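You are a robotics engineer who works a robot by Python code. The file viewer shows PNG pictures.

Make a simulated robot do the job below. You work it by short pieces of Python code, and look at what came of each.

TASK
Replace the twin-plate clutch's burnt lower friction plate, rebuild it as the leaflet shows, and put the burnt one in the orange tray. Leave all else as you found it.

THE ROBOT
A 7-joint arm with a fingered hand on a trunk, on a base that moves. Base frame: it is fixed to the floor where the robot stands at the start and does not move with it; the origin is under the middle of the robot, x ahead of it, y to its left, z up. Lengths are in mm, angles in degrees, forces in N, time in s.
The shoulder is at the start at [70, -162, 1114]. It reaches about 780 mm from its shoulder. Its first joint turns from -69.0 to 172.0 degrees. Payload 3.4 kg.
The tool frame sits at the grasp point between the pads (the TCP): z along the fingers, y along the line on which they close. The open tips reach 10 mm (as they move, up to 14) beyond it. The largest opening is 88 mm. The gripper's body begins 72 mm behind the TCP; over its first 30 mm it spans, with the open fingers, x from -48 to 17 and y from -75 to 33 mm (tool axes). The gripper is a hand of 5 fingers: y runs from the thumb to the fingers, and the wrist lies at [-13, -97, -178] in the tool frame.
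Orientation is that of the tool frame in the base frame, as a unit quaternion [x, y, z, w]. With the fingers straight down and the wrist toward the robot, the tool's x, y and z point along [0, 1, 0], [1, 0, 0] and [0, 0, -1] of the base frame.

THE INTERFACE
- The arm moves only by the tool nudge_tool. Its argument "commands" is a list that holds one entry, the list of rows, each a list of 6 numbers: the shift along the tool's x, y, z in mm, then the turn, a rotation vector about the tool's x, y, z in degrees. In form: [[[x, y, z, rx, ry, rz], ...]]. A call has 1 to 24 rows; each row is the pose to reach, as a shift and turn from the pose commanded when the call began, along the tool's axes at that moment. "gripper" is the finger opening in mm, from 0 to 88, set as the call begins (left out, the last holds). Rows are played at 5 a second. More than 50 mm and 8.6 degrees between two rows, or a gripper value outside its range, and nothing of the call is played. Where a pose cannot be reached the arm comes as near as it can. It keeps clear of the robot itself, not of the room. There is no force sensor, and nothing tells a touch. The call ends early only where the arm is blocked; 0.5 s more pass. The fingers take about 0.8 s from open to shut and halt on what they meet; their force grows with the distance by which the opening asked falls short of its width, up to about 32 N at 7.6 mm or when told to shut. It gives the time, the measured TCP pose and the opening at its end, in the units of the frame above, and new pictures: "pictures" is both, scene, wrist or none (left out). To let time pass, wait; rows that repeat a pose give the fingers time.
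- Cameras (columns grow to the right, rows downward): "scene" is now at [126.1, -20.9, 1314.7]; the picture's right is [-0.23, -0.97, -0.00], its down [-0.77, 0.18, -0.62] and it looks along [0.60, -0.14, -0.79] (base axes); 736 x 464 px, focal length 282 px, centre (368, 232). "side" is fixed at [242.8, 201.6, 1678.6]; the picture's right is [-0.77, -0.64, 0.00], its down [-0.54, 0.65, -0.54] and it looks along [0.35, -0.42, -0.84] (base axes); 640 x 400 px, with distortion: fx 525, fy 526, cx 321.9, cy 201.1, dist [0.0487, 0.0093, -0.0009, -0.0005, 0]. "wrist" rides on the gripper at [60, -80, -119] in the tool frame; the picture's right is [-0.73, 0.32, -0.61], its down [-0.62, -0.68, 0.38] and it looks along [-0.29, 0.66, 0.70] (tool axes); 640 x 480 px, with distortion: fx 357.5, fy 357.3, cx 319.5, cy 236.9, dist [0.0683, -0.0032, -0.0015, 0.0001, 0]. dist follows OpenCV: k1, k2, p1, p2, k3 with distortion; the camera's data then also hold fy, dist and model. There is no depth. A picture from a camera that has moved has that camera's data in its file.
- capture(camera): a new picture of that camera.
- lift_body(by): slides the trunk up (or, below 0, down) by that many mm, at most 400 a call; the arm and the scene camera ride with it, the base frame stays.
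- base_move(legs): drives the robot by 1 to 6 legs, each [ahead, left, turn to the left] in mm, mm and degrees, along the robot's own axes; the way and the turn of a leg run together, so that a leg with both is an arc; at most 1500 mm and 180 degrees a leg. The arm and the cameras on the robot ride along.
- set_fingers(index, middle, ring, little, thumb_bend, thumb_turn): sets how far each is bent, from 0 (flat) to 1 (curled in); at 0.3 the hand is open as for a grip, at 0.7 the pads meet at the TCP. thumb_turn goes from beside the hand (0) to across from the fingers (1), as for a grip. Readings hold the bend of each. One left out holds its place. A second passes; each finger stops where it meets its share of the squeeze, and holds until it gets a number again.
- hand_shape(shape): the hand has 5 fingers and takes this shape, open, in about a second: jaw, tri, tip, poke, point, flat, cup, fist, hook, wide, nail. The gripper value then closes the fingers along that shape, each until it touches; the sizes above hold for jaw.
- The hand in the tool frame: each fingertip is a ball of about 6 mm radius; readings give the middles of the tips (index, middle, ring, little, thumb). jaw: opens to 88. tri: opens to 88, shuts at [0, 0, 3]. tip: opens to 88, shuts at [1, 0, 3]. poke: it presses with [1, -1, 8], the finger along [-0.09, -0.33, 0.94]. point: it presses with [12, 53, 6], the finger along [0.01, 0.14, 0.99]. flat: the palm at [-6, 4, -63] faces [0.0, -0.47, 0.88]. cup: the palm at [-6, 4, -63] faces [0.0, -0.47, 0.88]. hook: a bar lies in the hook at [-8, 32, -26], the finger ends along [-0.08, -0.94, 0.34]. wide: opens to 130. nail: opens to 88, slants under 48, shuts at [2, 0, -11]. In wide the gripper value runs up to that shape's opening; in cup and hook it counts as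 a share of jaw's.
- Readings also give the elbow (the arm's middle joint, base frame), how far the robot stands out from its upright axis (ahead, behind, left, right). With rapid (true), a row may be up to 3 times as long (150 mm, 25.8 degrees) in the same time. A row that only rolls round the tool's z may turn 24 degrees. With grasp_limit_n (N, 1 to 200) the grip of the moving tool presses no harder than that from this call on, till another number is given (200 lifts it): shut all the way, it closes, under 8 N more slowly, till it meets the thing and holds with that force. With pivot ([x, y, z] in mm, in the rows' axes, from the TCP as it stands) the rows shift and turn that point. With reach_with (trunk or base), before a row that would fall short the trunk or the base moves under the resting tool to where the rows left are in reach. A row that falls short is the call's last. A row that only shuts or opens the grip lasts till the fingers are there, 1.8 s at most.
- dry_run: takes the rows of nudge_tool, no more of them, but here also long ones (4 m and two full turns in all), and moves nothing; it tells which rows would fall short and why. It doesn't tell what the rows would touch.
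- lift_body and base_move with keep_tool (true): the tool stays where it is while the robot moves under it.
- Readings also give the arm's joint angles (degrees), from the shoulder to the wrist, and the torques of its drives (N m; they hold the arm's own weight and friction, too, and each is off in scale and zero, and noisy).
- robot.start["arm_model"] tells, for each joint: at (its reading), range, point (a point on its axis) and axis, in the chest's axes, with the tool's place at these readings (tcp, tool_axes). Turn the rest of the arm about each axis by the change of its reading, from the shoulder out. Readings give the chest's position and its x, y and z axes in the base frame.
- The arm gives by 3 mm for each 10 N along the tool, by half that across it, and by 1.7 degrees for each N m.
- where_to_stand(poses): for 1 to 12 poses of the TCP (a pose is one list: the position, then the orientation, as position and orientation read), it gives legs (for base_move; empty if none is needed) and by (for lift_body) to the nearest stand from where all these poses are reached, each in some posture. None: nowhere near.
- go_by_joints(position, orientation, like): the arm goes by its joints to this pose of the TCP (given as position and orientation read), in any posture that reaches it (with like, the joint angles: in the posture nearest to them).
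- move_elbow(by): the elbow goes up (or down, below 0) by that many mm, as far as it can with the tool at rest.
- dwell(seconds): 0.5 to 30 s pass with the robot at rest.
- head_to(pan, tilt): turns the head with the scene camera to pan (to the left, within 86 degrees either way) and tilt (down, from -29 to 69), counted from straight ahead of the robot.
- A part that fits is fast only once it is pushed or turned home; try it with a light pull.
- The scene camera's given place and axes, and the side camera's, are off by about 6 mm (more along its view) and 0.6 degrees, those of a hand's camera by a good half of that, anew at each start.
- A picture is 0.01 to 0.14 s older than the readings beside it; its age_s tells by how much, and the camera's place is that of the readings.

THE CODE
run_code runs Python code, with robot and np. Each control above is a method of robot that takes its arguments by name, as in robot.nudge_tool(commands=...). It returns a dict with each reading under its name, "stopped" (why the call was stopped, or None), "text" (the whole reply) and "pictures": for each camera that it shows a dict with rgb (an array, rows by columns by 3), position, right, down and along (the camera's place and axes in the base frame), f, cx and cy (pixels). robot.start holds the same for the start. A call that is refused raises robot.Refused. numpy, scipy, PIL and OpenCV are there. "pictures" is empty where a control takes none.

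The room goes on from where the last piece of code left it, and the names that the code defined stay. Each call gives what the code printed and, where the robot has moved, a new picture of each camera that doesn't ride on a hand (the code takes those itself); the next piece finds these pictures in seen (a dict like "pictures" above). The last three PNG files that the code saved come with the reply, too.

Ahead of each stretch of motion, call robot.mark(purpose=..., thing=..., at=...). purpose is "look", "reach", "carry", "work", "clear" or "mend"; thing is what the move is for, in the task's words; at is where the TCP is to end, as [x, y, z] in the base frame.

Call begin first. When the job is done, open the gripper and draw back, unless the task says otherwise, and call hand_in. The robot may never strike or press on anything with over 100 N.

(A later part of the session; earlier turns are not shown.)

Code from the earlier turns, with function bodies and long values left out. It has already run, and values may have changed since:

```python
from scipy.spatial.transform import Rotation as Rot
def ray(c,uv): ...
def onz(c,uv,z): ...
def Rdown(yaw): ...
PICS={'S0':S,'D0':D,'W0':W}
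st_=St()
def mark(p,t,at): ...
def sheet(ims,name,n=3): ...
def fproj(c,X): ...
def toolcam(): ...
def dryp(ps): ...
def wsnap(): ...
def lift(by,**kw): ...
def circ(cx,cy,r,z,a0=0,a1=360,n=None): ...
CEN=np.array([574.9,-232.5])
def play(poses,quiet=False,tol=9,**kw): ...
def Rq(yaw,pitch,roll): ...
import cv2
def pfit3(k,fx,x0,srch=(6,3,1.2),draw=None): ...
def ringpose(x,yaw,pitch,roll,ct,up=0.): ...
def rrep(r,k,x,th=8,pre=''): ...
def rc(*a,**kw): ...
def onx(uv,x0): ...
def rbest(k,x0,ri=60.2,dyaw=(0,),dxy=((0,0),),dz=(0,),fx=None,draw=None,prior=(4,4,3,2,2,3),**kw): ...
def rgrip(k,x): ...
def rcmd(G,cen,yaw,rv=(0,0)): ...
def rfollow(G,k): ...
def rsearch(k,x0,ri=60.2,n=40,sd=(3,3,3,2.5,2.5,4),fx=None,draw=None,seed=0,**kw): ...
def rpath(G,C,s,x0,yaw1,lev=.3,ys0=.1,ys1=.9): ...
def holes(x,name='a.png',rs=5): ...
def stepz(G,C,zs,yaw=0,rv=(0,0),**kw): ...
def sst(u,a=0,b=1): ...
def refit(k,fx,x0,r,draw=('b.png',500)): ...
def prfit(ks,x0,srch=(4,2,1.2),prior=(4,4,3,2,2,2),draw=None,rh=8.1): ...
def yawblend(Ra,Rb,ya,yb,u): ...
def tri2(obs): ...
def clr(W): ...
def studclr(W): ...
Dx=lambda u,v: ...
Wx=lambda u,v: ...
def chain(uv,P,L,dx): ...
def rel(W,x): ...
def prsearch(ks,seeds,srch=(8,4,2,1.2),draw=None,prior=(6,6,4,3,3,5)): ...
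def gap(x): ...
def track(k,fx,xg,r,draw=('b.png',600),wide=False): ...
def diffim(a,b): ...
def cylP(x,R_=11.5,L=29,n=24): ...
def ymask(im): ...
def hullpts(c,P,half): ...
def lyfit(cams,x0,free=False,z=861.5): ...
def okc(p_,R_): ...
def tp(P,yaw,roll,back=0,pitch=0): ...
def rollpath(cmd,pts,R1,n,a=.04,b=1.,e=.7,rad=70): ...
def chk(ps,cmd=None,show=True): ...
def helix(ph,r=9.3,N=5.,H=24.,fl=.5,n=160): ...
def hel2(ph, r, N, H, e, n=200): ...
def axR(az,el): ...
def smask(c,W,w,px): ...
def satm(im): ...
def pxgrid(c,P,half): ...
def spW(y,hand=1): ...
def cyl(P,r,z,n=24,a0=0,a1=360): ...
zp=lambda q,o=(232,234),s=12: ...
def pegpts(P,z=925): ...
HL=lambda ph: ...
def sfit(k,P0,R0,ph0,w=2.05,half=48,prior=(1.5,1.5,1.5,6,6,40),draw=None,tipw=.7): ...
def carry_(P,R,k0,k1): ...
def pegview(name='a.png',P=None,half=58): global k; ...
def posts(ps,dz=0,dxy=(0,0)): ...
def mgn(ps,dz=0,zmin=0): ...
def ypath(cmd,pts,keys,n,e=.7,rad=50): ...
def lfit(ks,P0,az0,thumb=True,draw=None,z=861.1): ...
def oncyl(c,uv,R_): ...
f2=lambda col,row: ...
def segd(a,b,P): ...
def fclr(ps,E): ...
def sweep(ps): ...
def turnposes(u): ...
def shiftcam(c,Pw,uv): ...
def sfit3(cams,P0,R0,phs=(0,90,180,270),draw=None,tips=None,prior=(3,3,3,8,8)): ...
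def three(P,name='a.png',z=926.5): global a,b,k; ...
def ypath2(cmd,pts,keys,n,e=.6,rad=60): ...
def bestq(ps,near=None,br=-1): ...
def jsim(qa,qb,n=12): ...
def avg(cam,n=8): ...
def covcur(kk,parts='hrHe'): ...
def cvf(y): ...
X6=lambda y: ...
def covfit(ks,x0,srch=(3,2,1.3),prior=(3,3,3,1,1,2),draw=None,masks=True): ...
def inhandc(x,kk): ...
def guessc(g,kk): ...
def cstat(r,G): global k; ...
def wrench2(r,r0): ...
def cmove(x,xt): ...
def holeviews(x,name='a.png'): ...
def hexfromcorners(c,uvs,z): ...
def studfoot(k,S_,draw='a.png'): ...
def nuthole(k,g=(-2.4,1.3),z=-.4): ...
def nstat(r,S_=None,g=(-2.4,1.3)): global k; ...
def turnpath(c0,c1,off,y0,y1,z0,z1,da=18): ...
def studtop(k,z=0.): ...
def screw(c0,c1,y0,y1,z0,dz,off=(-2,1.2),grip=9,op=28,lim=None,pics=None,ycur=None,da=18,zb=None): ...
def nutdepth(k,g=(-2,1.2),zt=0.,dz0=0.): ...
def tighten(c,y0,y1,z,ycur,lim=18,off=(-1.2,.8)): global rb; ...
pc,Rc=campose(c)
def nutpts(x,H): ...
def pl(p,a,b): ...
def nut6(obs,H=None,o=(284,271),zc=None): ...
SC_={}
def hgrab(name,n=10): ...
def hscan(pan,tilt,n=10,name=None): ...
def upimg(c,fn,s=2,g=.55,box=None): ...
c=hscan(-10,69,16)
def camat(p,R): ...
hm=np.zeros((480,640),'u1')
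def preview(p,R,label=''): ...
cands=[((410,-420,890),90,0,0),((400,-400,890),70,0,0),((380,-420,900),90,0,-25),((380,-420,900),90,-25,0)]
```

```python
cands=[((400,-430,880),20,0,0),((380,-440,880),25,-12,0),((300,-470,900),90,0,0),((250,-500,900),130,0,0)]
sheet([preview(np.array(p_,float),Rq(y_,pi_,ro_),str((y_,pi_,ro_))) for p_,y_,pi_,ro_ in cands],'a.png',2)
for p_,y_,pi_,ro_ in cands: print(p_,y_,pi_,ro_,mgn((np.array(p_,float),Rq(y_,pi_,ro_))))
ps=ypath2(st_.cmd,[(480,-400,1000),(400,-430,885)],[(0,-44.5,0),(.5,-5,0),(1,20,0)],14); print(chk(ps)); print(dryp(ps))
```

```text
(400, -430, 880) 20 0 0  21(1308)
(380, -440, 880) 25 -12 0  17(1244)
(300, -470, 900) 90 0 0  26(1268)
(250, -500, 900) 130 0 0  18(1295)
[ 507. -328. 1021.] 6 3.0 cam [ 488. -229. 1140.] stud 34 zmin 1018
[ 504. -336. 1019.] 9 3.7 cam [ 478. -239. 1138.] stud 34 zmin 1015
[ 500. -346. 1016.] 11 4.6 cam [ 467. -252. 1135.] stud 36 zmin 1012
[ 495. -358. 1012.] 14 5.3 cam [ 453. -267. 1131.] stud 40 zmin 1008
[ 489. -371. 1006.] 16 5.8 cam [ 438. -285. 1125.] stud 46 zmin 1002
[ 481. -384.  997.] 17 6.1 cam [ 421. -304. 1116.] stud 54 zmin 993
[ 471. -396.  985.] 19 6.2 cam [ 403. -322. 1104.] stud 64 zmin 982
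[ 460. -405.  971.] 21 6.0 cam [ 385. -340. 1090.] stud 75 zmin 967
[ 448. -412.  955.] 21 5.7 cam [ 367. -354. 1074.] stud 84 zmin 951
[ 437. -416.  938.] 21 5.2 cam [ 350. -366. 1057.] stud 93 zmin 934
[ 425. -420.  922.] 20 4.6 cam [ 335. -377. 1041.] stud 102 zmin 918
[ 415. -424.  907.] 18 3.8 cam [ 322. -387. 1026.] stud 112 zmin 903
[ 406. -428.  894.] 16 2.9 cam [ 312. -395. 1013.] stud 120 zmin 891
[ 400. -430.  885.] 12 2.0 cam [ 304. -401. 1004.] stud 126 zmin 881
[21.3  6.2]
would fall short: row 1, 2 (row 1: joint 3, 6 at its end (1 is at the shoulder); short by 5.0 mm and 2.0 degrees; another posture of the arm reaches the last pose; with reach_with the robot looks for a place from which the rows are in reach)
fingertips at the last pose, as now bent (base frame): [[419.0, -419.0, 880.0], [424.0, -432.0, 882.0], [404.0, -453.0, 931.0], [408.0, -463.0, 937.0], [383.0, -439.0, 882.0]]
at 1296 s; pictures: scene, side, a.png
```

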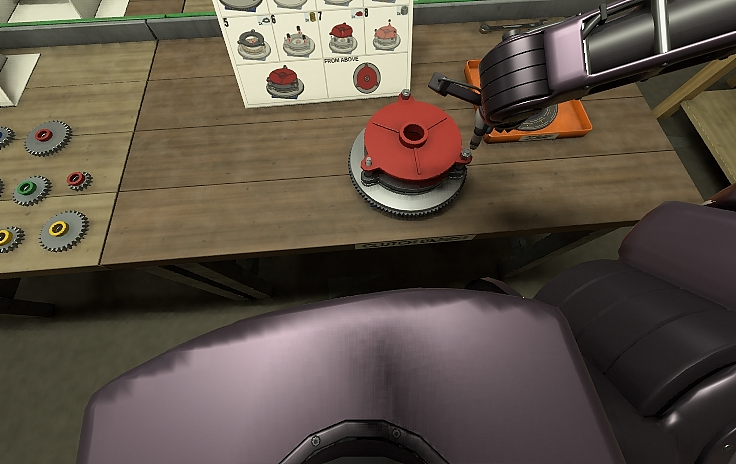

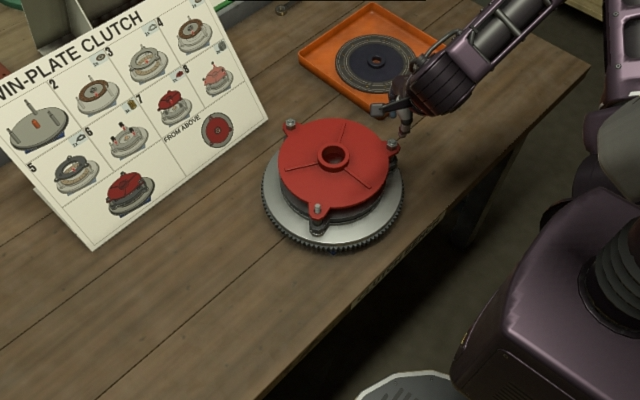

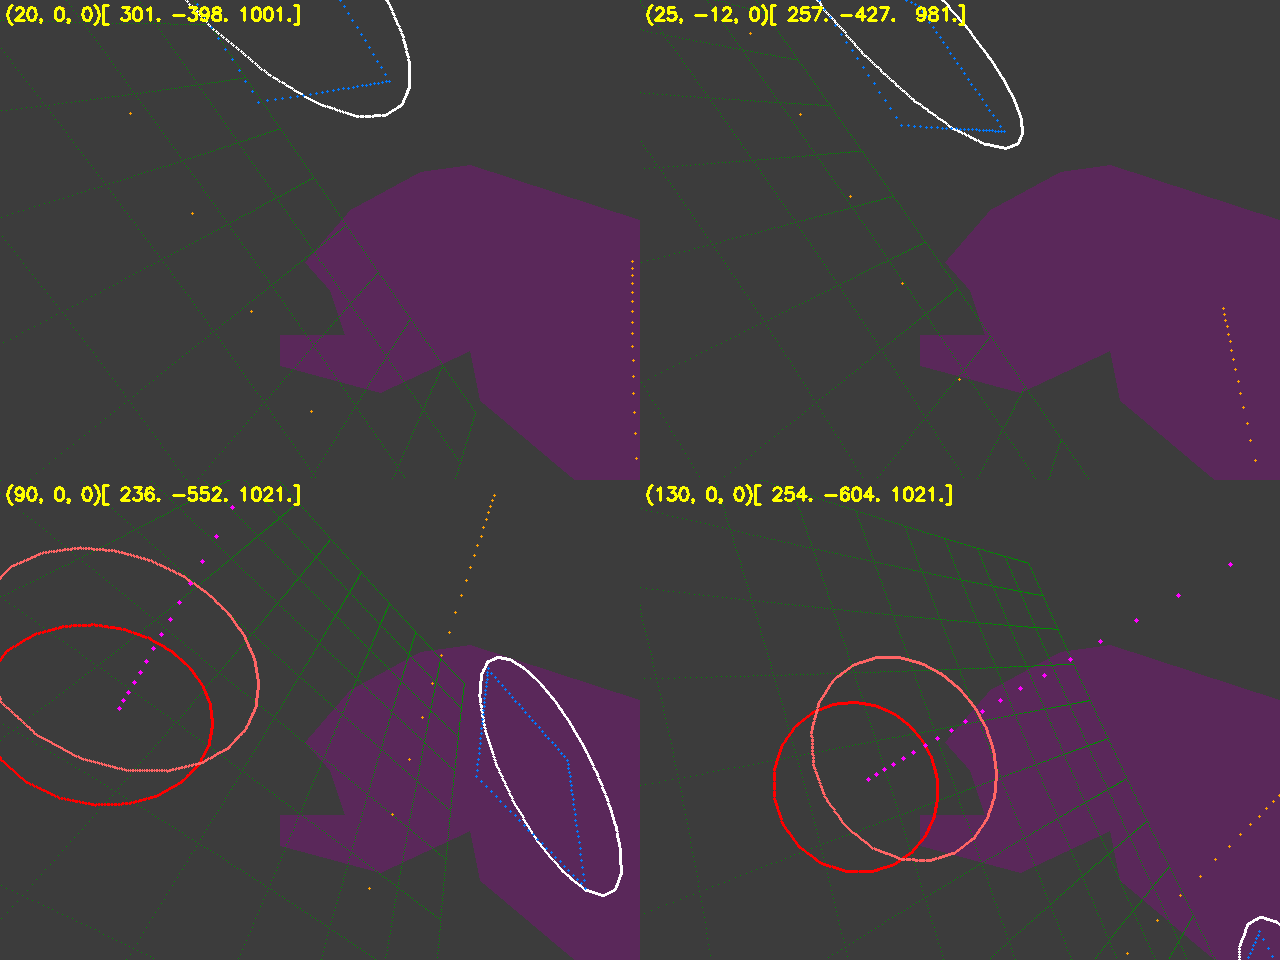

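```python
ps=ypath2(st_.cmd,[(505,-400,995),(372,-440,882)],[(0,-41,0),(.12,-25,0),(.5,15,0),(1,42,0)],15,e=.3); print(chk(ps,show=False)); t=dryp(ps); print(t)
if t.startswith('every'):
    mark('look','lost third nut',ps[-1][0]); r=play(ps)
    def wavg(n=8):
        k=wsnap(); c=PICS[k]; c['avg']=avg('wrist',n); return k
    k=wavg(); upimg(PICS[k],'a.png',g=.5); print(k)
```

```text
[22.1  8.1]
every row is in reach
fingertips at the last pose, as now bent (base frame): [[385.0, -424.0, 877.0], [395.0, -434.0, 878.0], [384.0, -461.0, 927.0], [391.0, -469.0, 934.0], [360.0, -457.0, 879.0]]
t=1299.6 p [ 376.  -444.2  881. ] yaw 42.1 z-ax [ 0.84 -0.37] gap 28.5 q [101.3, 115.1, -133.6, 116.0, 104.0, -35.6, -58.3]  
   err [ 4.  -4.2 -1. ] [-0.37 -0.84  0.1 ]
W603
at 1300 s; pictures: scene, side, a.png
```

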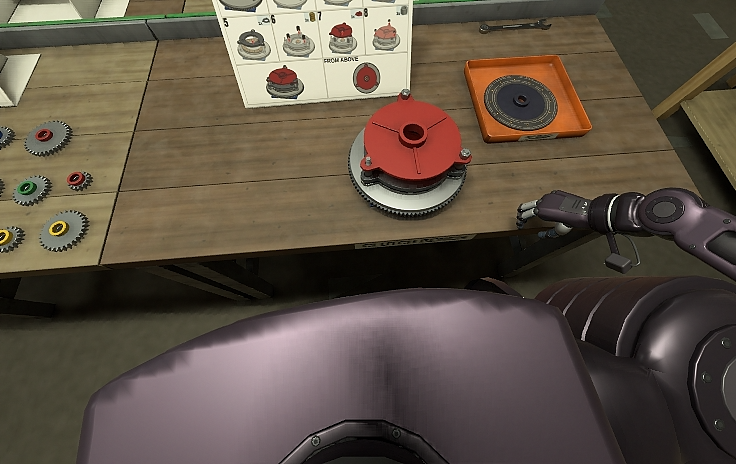

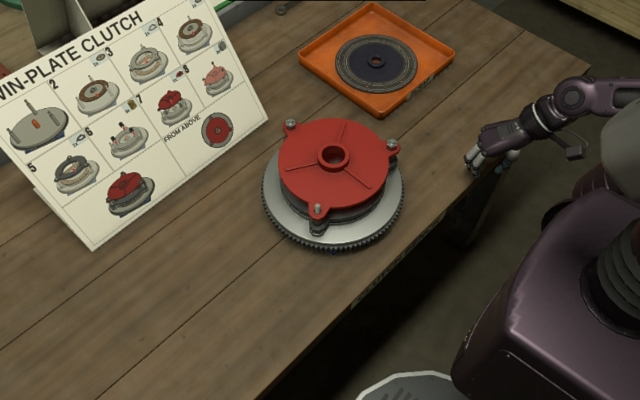

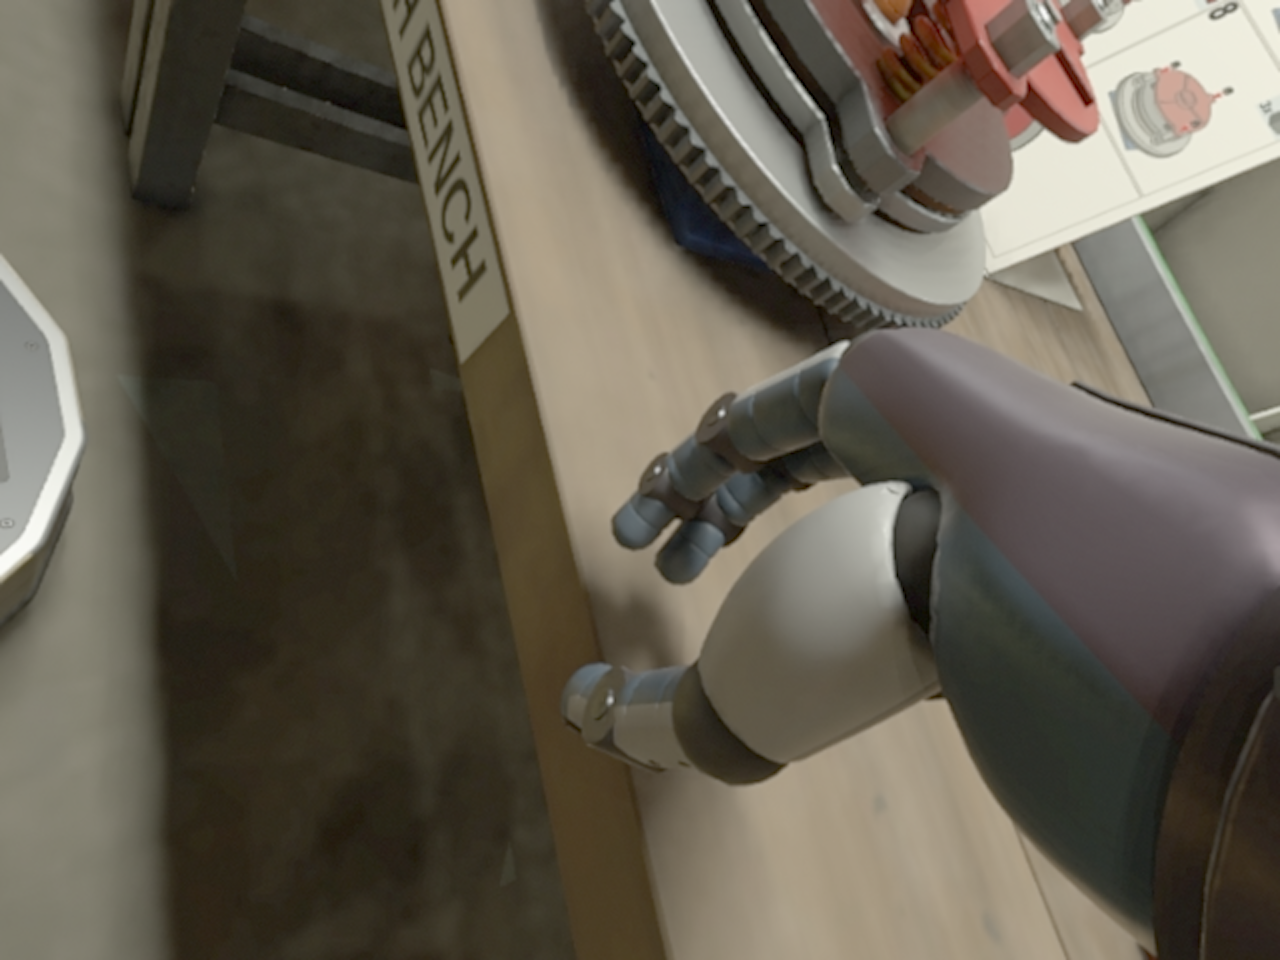

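```python
c=PICS[k]; c['avg']=avg('wrist',30)
def stretch(c,box,s=3,fn=None,pc=(0.2,99.5),g=.7):
    im=c['avg'][box[1]:box[3],box[0]:box[2]].astype('f4'); L=np.log(im+4); bg=cv2.GaussianBlur(L,(0,0),12); d=np.clip(128+(L-bg)*220,0,255).astype('u1')
    d=cv2.resize(d,None,fx=s,fy=s,interpolation=cv2.INTER_CUBIC)
    if fn: cv2.imwrite(fn,d[...,::-1])
    return d
stretch(c,(0,0,300,480),3,'a.png'); upimg(c,'b.png',5,.35,(260,0,500,200))
```

```text
at 1300 s; pictures: a.png, b.png
```

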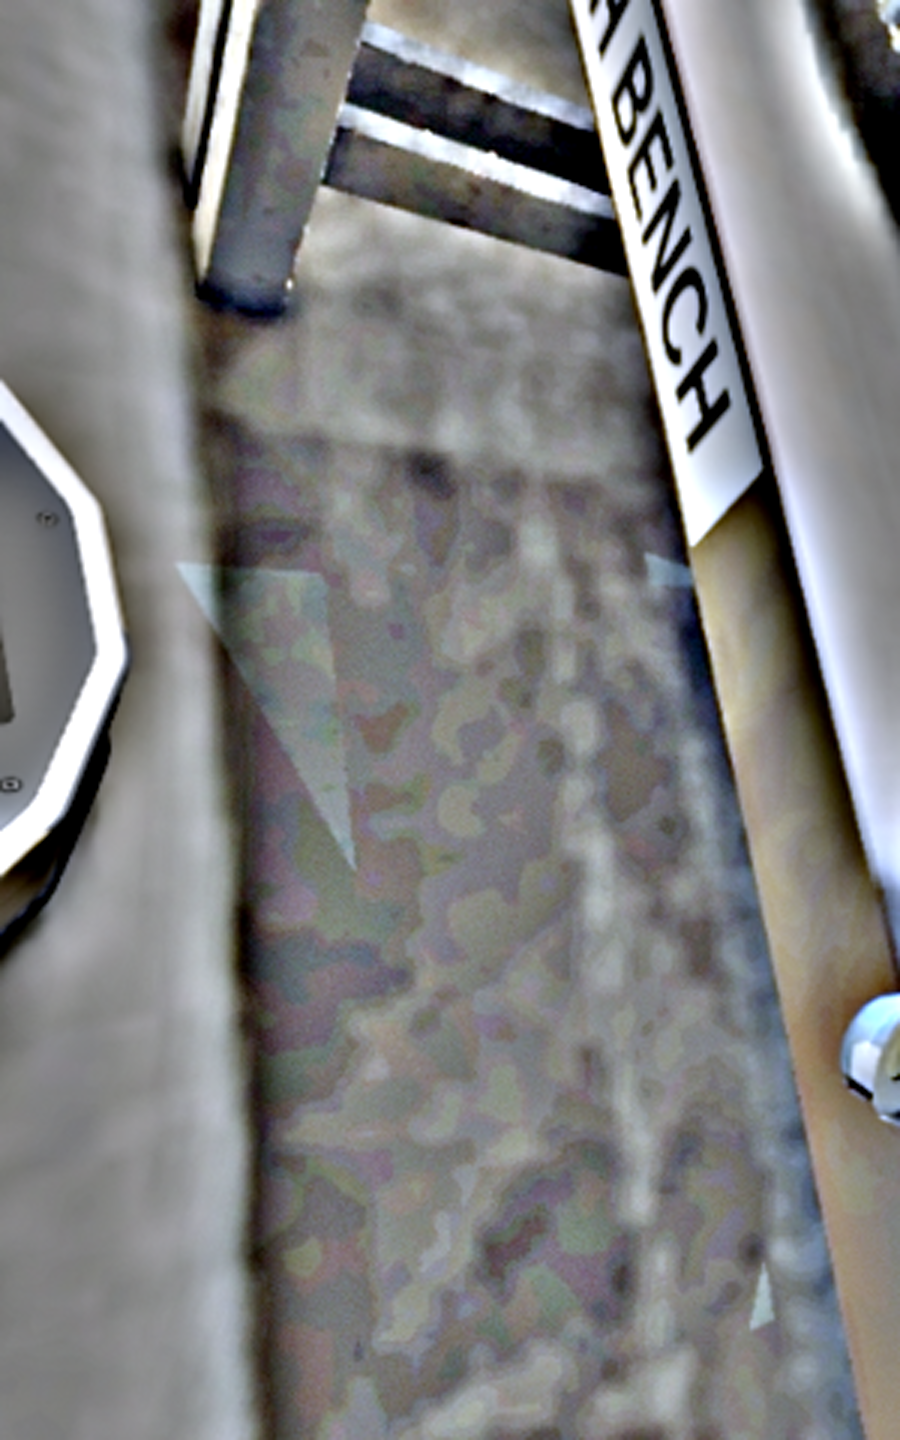

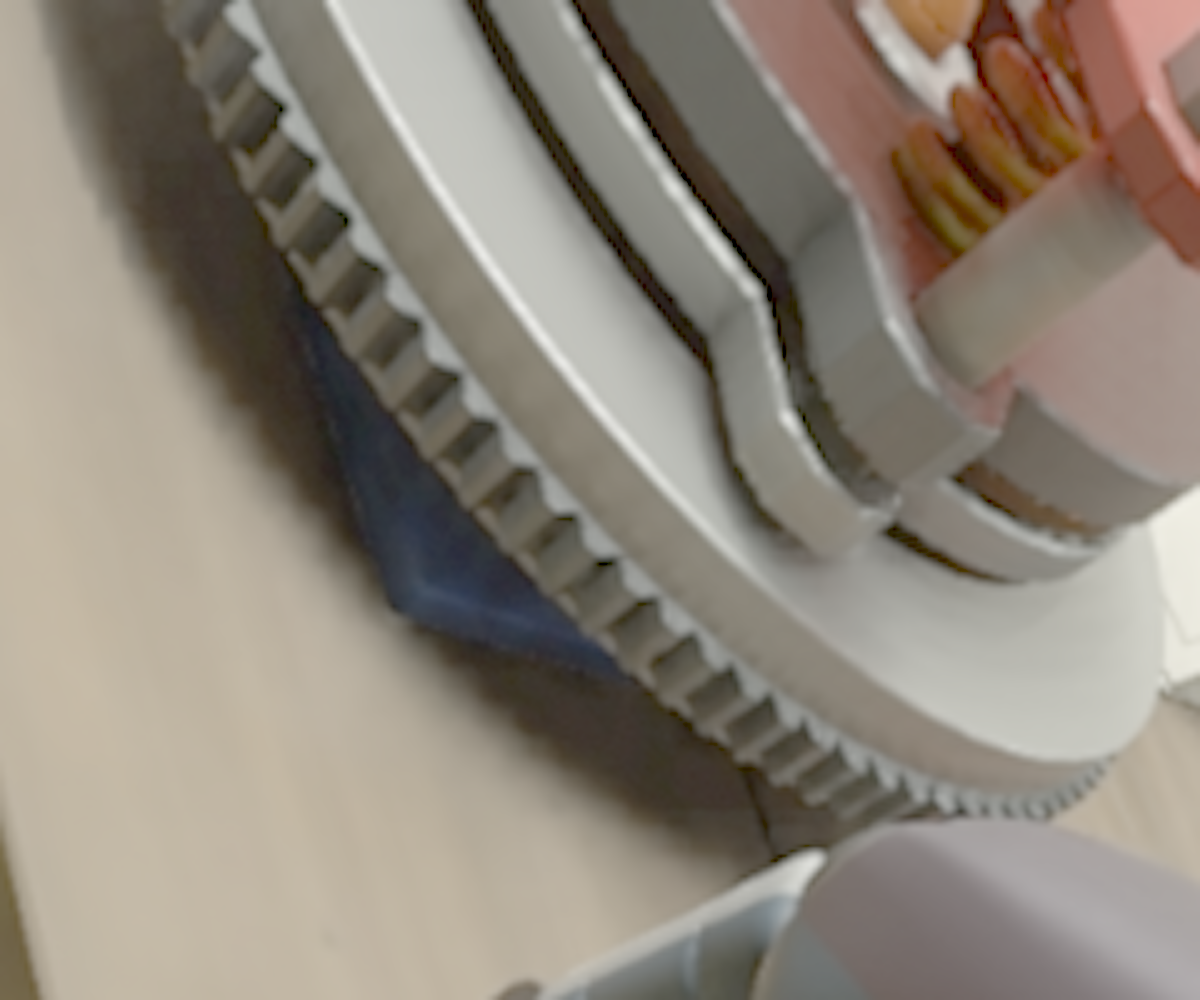

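```python
print(st_.r['elbow'],st_.r['stands out'])
ps=ypath2(st_.cmd,[(310,-470,895),(240,-500,900)],[(0,42,0),(1,112,0)],11,e=.4); print(chk(ps,show=False)); t=dryp(ps); print(t)
c=hscan(-80,60,10); upimg(c,'b.png',g=.5)
```

```text
[81.2, -520.0, 1189.2] [307.0, 261.0, 261.0, 524.0]
[15.9  7.6]
every row is in reach
fingertips at the last pose, as now bent (base frame): [[229.0, -487.0, 894.0], [242.0, -482.0, 895.0], [265.0, -500.0, 944.0], [274.0, -496.0, 950.0], [251.0, -523.0, 896.0]]
at 1301 s; pictures: scene, side, b.png
```

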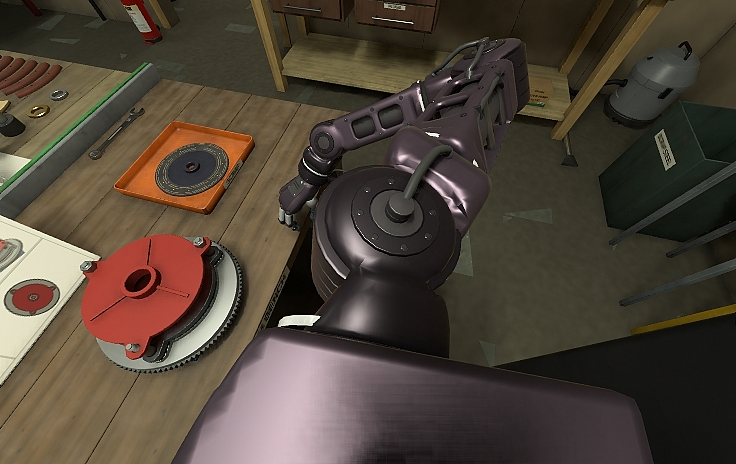

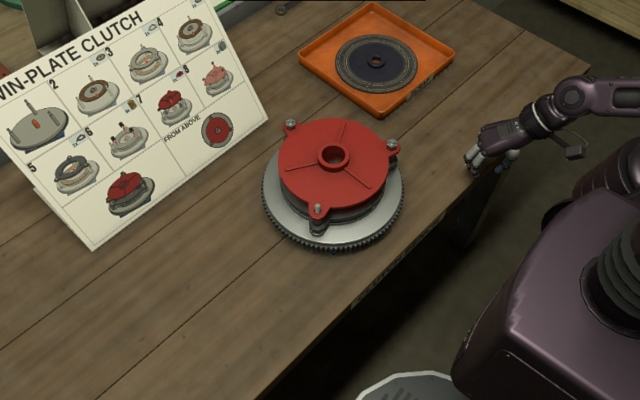

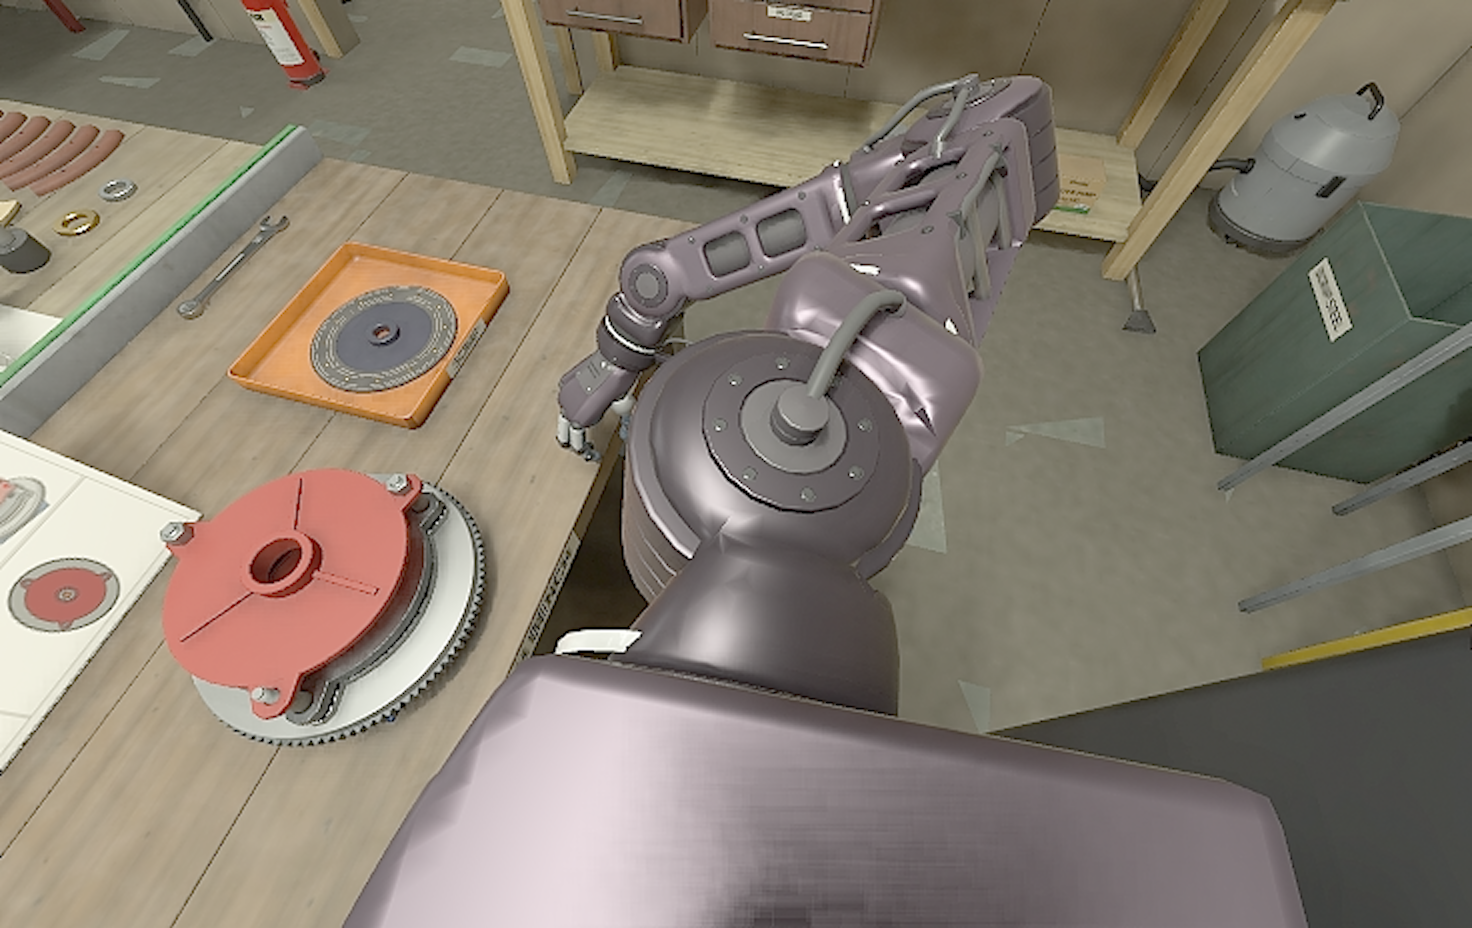

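```python
mark('look','lost third nut',ps[-1][0]); r=play(ps)
k=wavg(16); upimg(PICS[k],'a.png',g=.5); print(k)
c=hgrab('H-80b',12); upimg(c,'b.png',g=.5)
```

```text
t=1304.1 p [ 243.8 -502.5  899. ] yaw 112.6 z-ax [ 0.9 -0.4] gap 28.5 q [81.8, 113.4, -118.3, 103.6, 115.8, -77.0, -135.0]  
   err [ 3.8 -2.5 -1. ] [-0.41 -0.9   0.6 ]
W604
at 1304 s; pictures: scene, side, a.png, b.png
```

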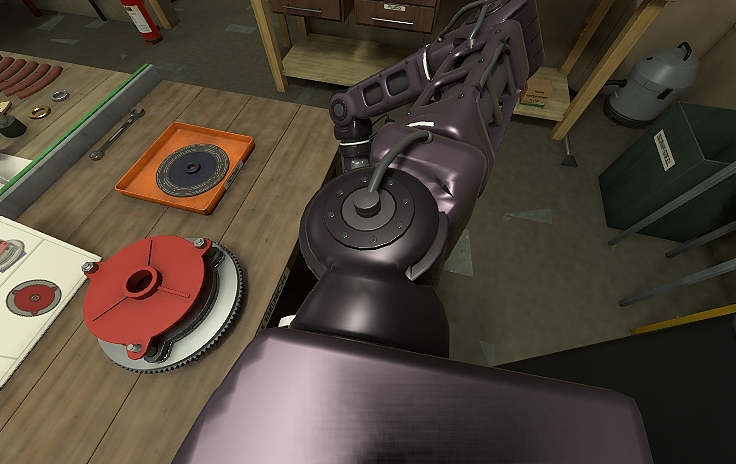

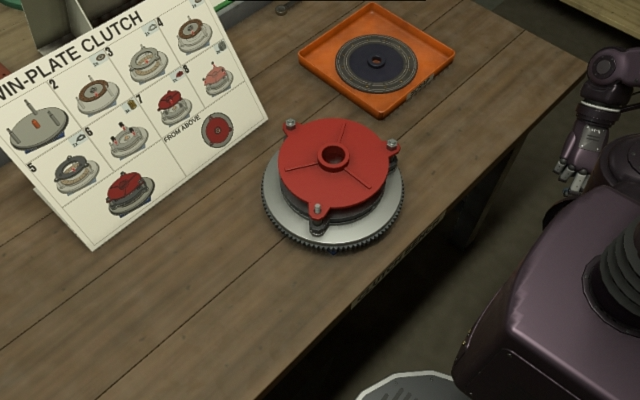

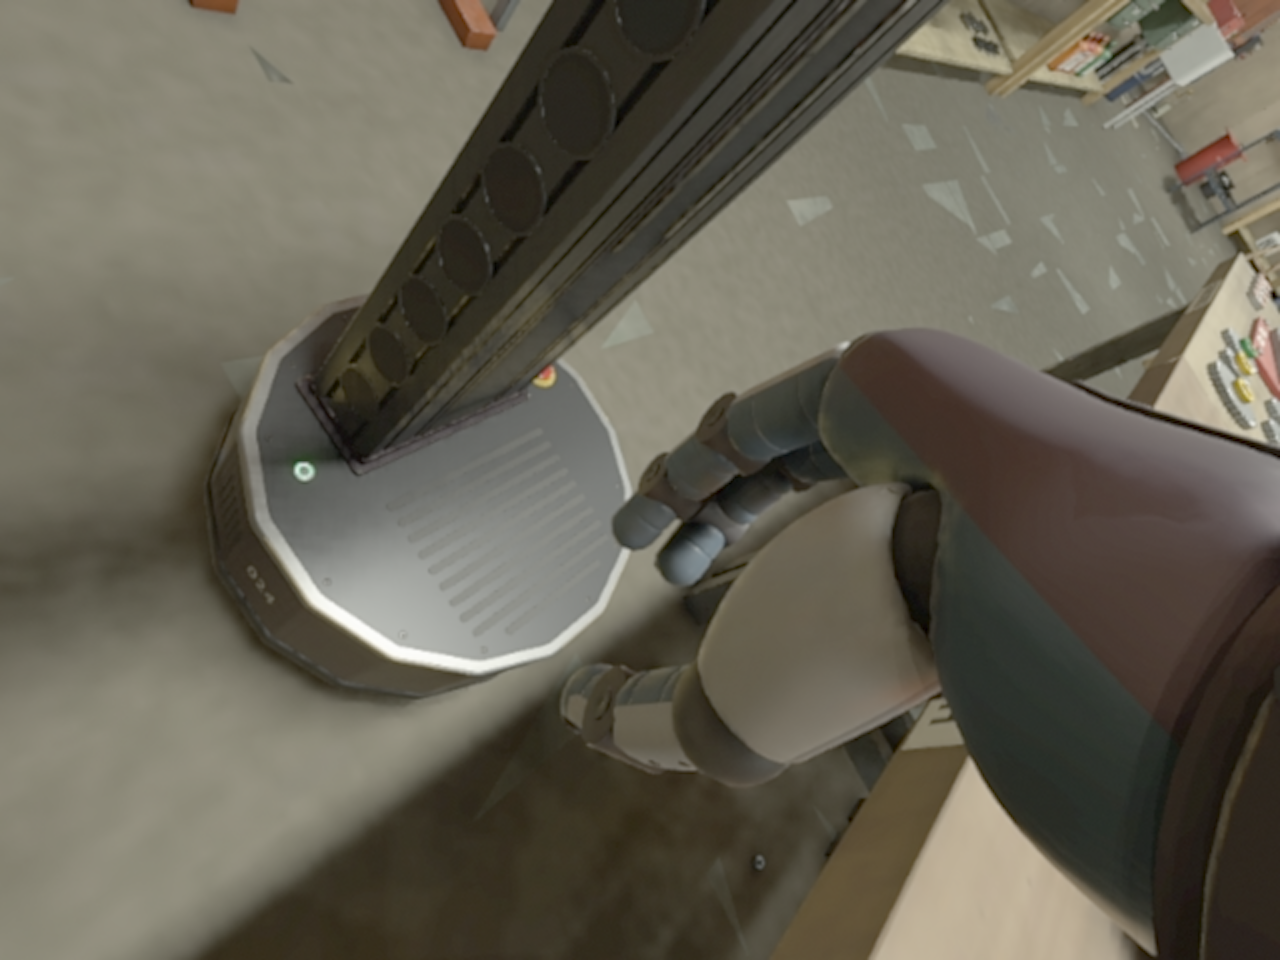

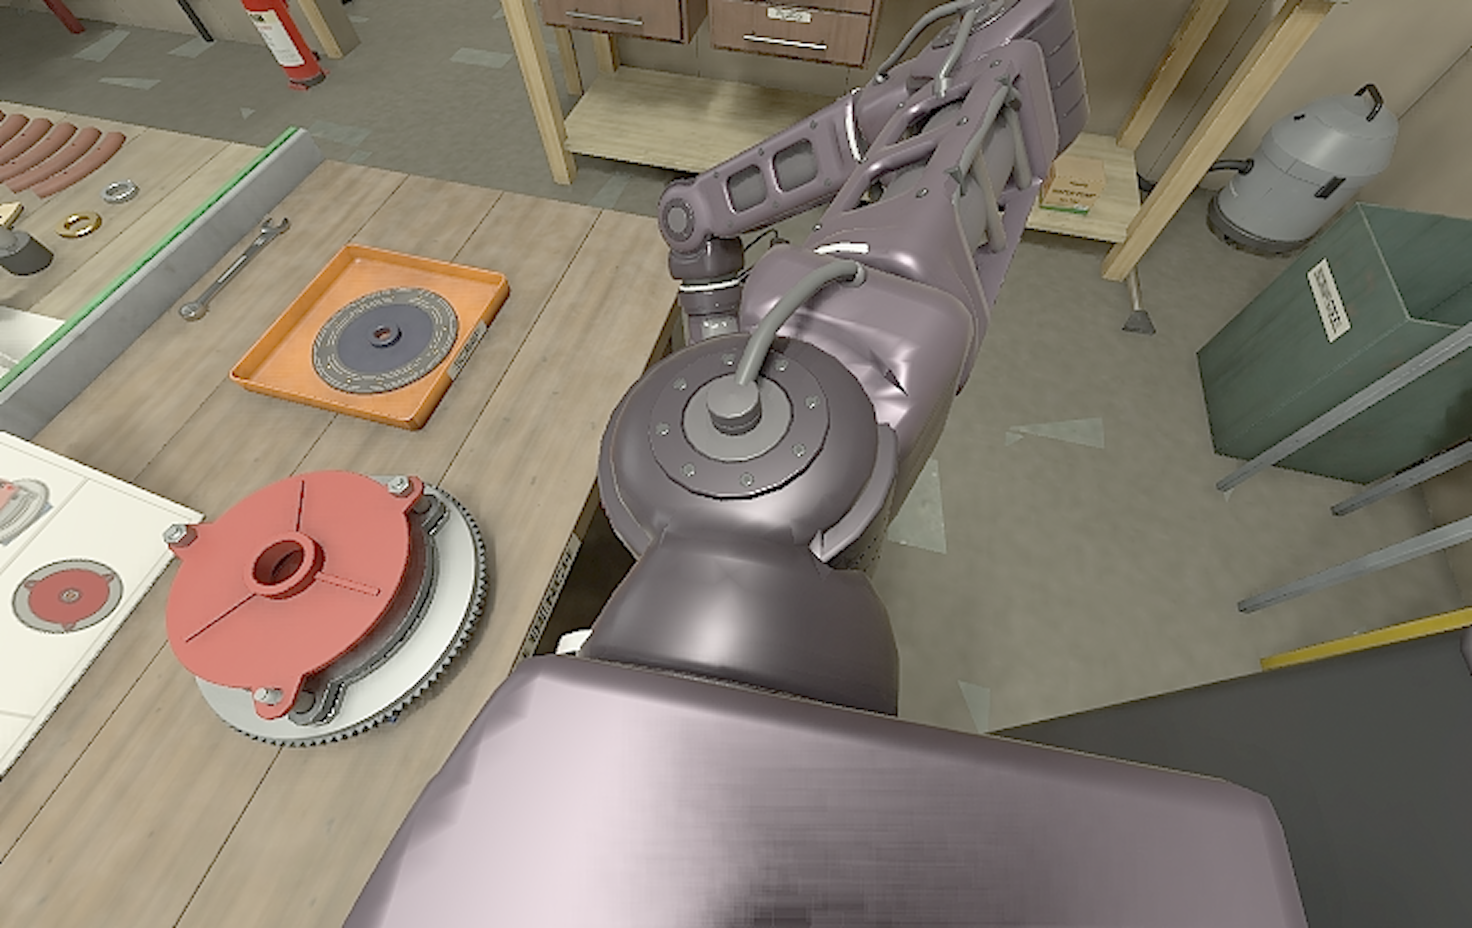

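```python
c=PICS[k]; c['avg']=avg('wrist',40)
upimg(c,'a.png',14,.45,(350,400,440,460))
print(onz(c,(379.3,430.6),8), c['position'])
for uv in [(415,425),(428,405),(345,300),(352,314),(430,375),(440,395)]: print(uv,onz(c,uv,0))
```

```text
[934.89 157.1    8.  ] [ 215.17 -602.88 1018.17]
(415, 425) [1059.36  320.34    0.  ]
(428, 405) [1071.63  439.      0.  ]
(345, 300) [519.25 359.98   0.  ]
(352, 314) [579.07 351.57   0.  ]
(430, 375) [1014.43  547.84    0.  ]
(440, 395) [1102.27  533.23   -0.  ]
at 1304 s; pictures: a.png
```

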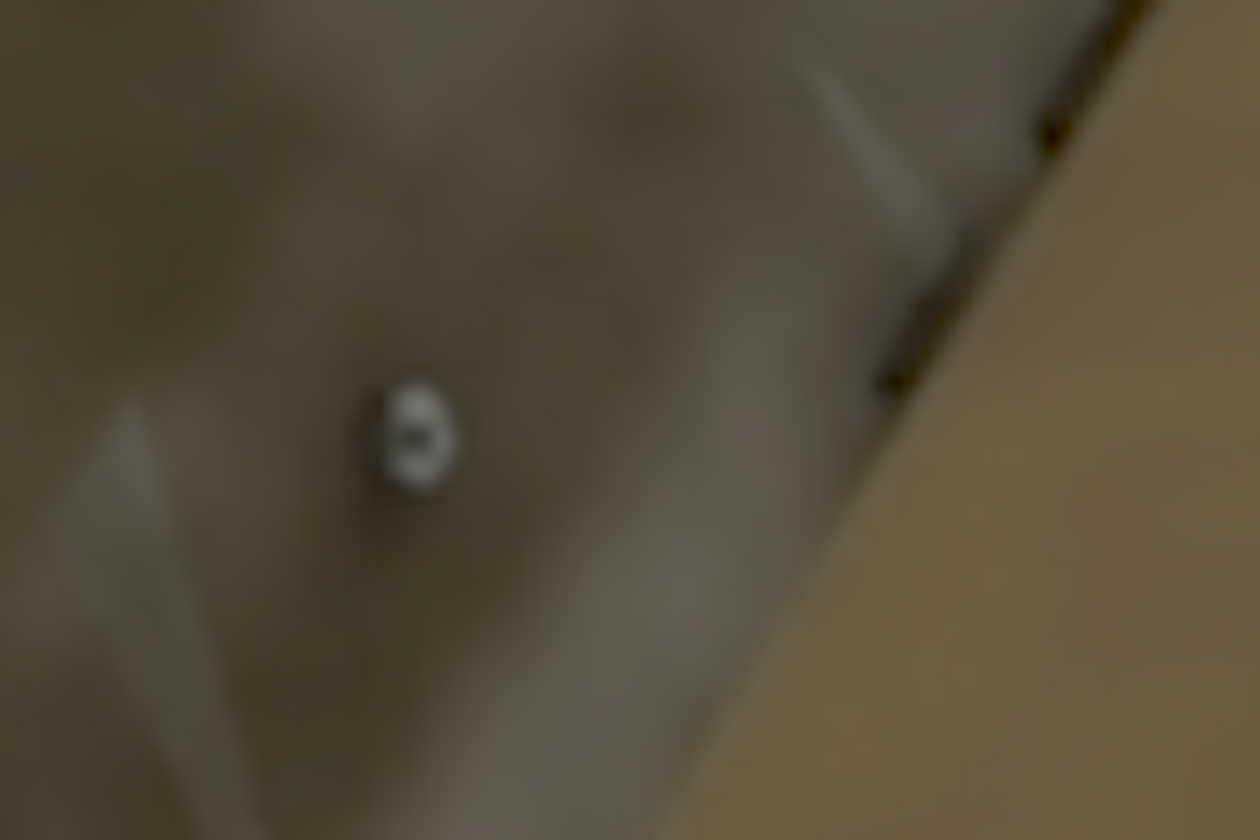

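```python
NF=np.array([935,157.])
for y_ in (0,20,-30):
    q=Rot.from_matrix(Rdown(y_)).as_quat().tolist()
    r_=robot.where_to_stand(poses=[[935,157,11]+q,[935,157,120]+q]); print(y_,r_['text'][:400])
c=PICS['W603']
for uv in [(66,98),(97,104),(62,60)]: print('W603 leg',uv,onz(c,uv,0))
c=SC_['H-10_69']
for uv in [(272,296),(262,298),(248,300),(500,277),(498,268),(505,278),(54,317)]: print('H leg',uv,onz(c,uv,0))
c=PICS['W603']
for uv in [(229,178),(255,158),(285,480),(333,480)]: print('edge',uv,ray(c,uv))
print(st_.r['stands out'])
```

```text
0 legs: [[150.0, 225.0, 0.0], [0.0, 0.0, 60.0]]
by: -700.0
20 legs: [[150.0, 150.0, 0.0], [0.0, 0.0, 60.0]]
by: -700.0
-30 legs: [[150.0, 225.0, 0.0], [0.0, 0.0, 60.0]]
by: -700.0
W603 leg (66, 98) [505.1  343.17   0.  ]
W603 leg (97, 104) [576.3  340.86  -0.  ]
W603 leg (62, 60) [516.68 470.47   0.  ]
H leg (272, 296) [507.87 343.73   0.  ]
H leg (262, 298) [506.48 392.46   0.  ]
H leg (248, 300) [508.42 460.2    0.  ]
H leg (500, 277) [ 407.6  -791.99    0.  ]
H leg (498, 268) [ 453.64 -797.55    0.  ]
H leg (505, 278) [ 398.46 -815.08    0.  ]
H leg (54, 317) [ 585.45 1375.3     0.  ]
edge (229, 178) [ 0.5   0.43 -0.75]
edge (255, 158) [ 0.56  0.46 -0.69]
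edge (285, 480) [ 0.47 -0.3  -0.83]
edge (333, 480) [ 0.55 -0.34 -0.76]
[261.0, 261.0, 261.0, 575.0]
at 1304 s; pictures: scene, side
```

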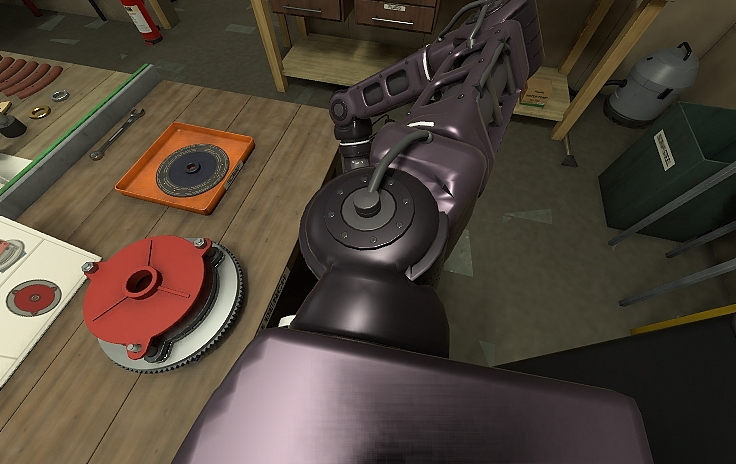

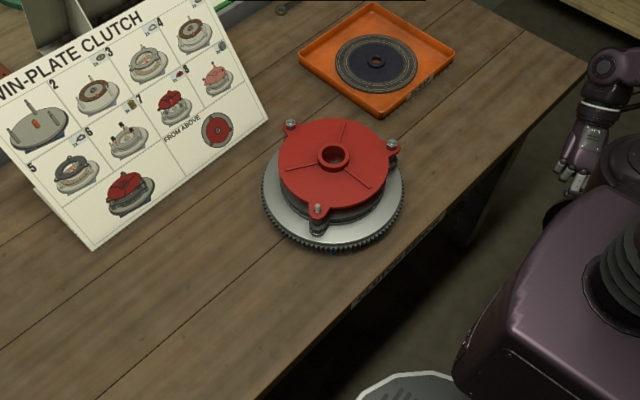

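```python
mark('mend','lost third nut on the floor',st_.cmd[0]+[0,0,-700])
lift(-400); lift(-300)
c=hscan(5,30,16,'under1'); upimg(c,'a.png',g=.5); print(c['position'])
k=wavg(16); upimg(PICS[k],'b.png',g=.5); print(k)
```

```text
t=1309.6 p [ 243.2 -502.3  498.5] yaw 112.5 z-ax [ 0.9  -0.41] gap 28.5 q [82.1, 113.4, -118.5, 103.3, 115.7, -77.2, -135.1]  
   err [ 3.2 -2.3 -1.5] [116.3, -71.1, 831.6]
t=1314.0 p [ 243.4 -502.2  198.6] yaw 112.5 z-ax [ 0.9  -0.41] gap 28.5 q [82.6, 113.4, -118.9, 103.2, 115.5, -77.2, -135.0]  
   err [ 3.4 -2.2 -1.4] [117.5, -69.7, 533.3]
[263.94 -64.86 764.51]
W605
at 1316 s; pictures: scene, side, a.png, b.png
```

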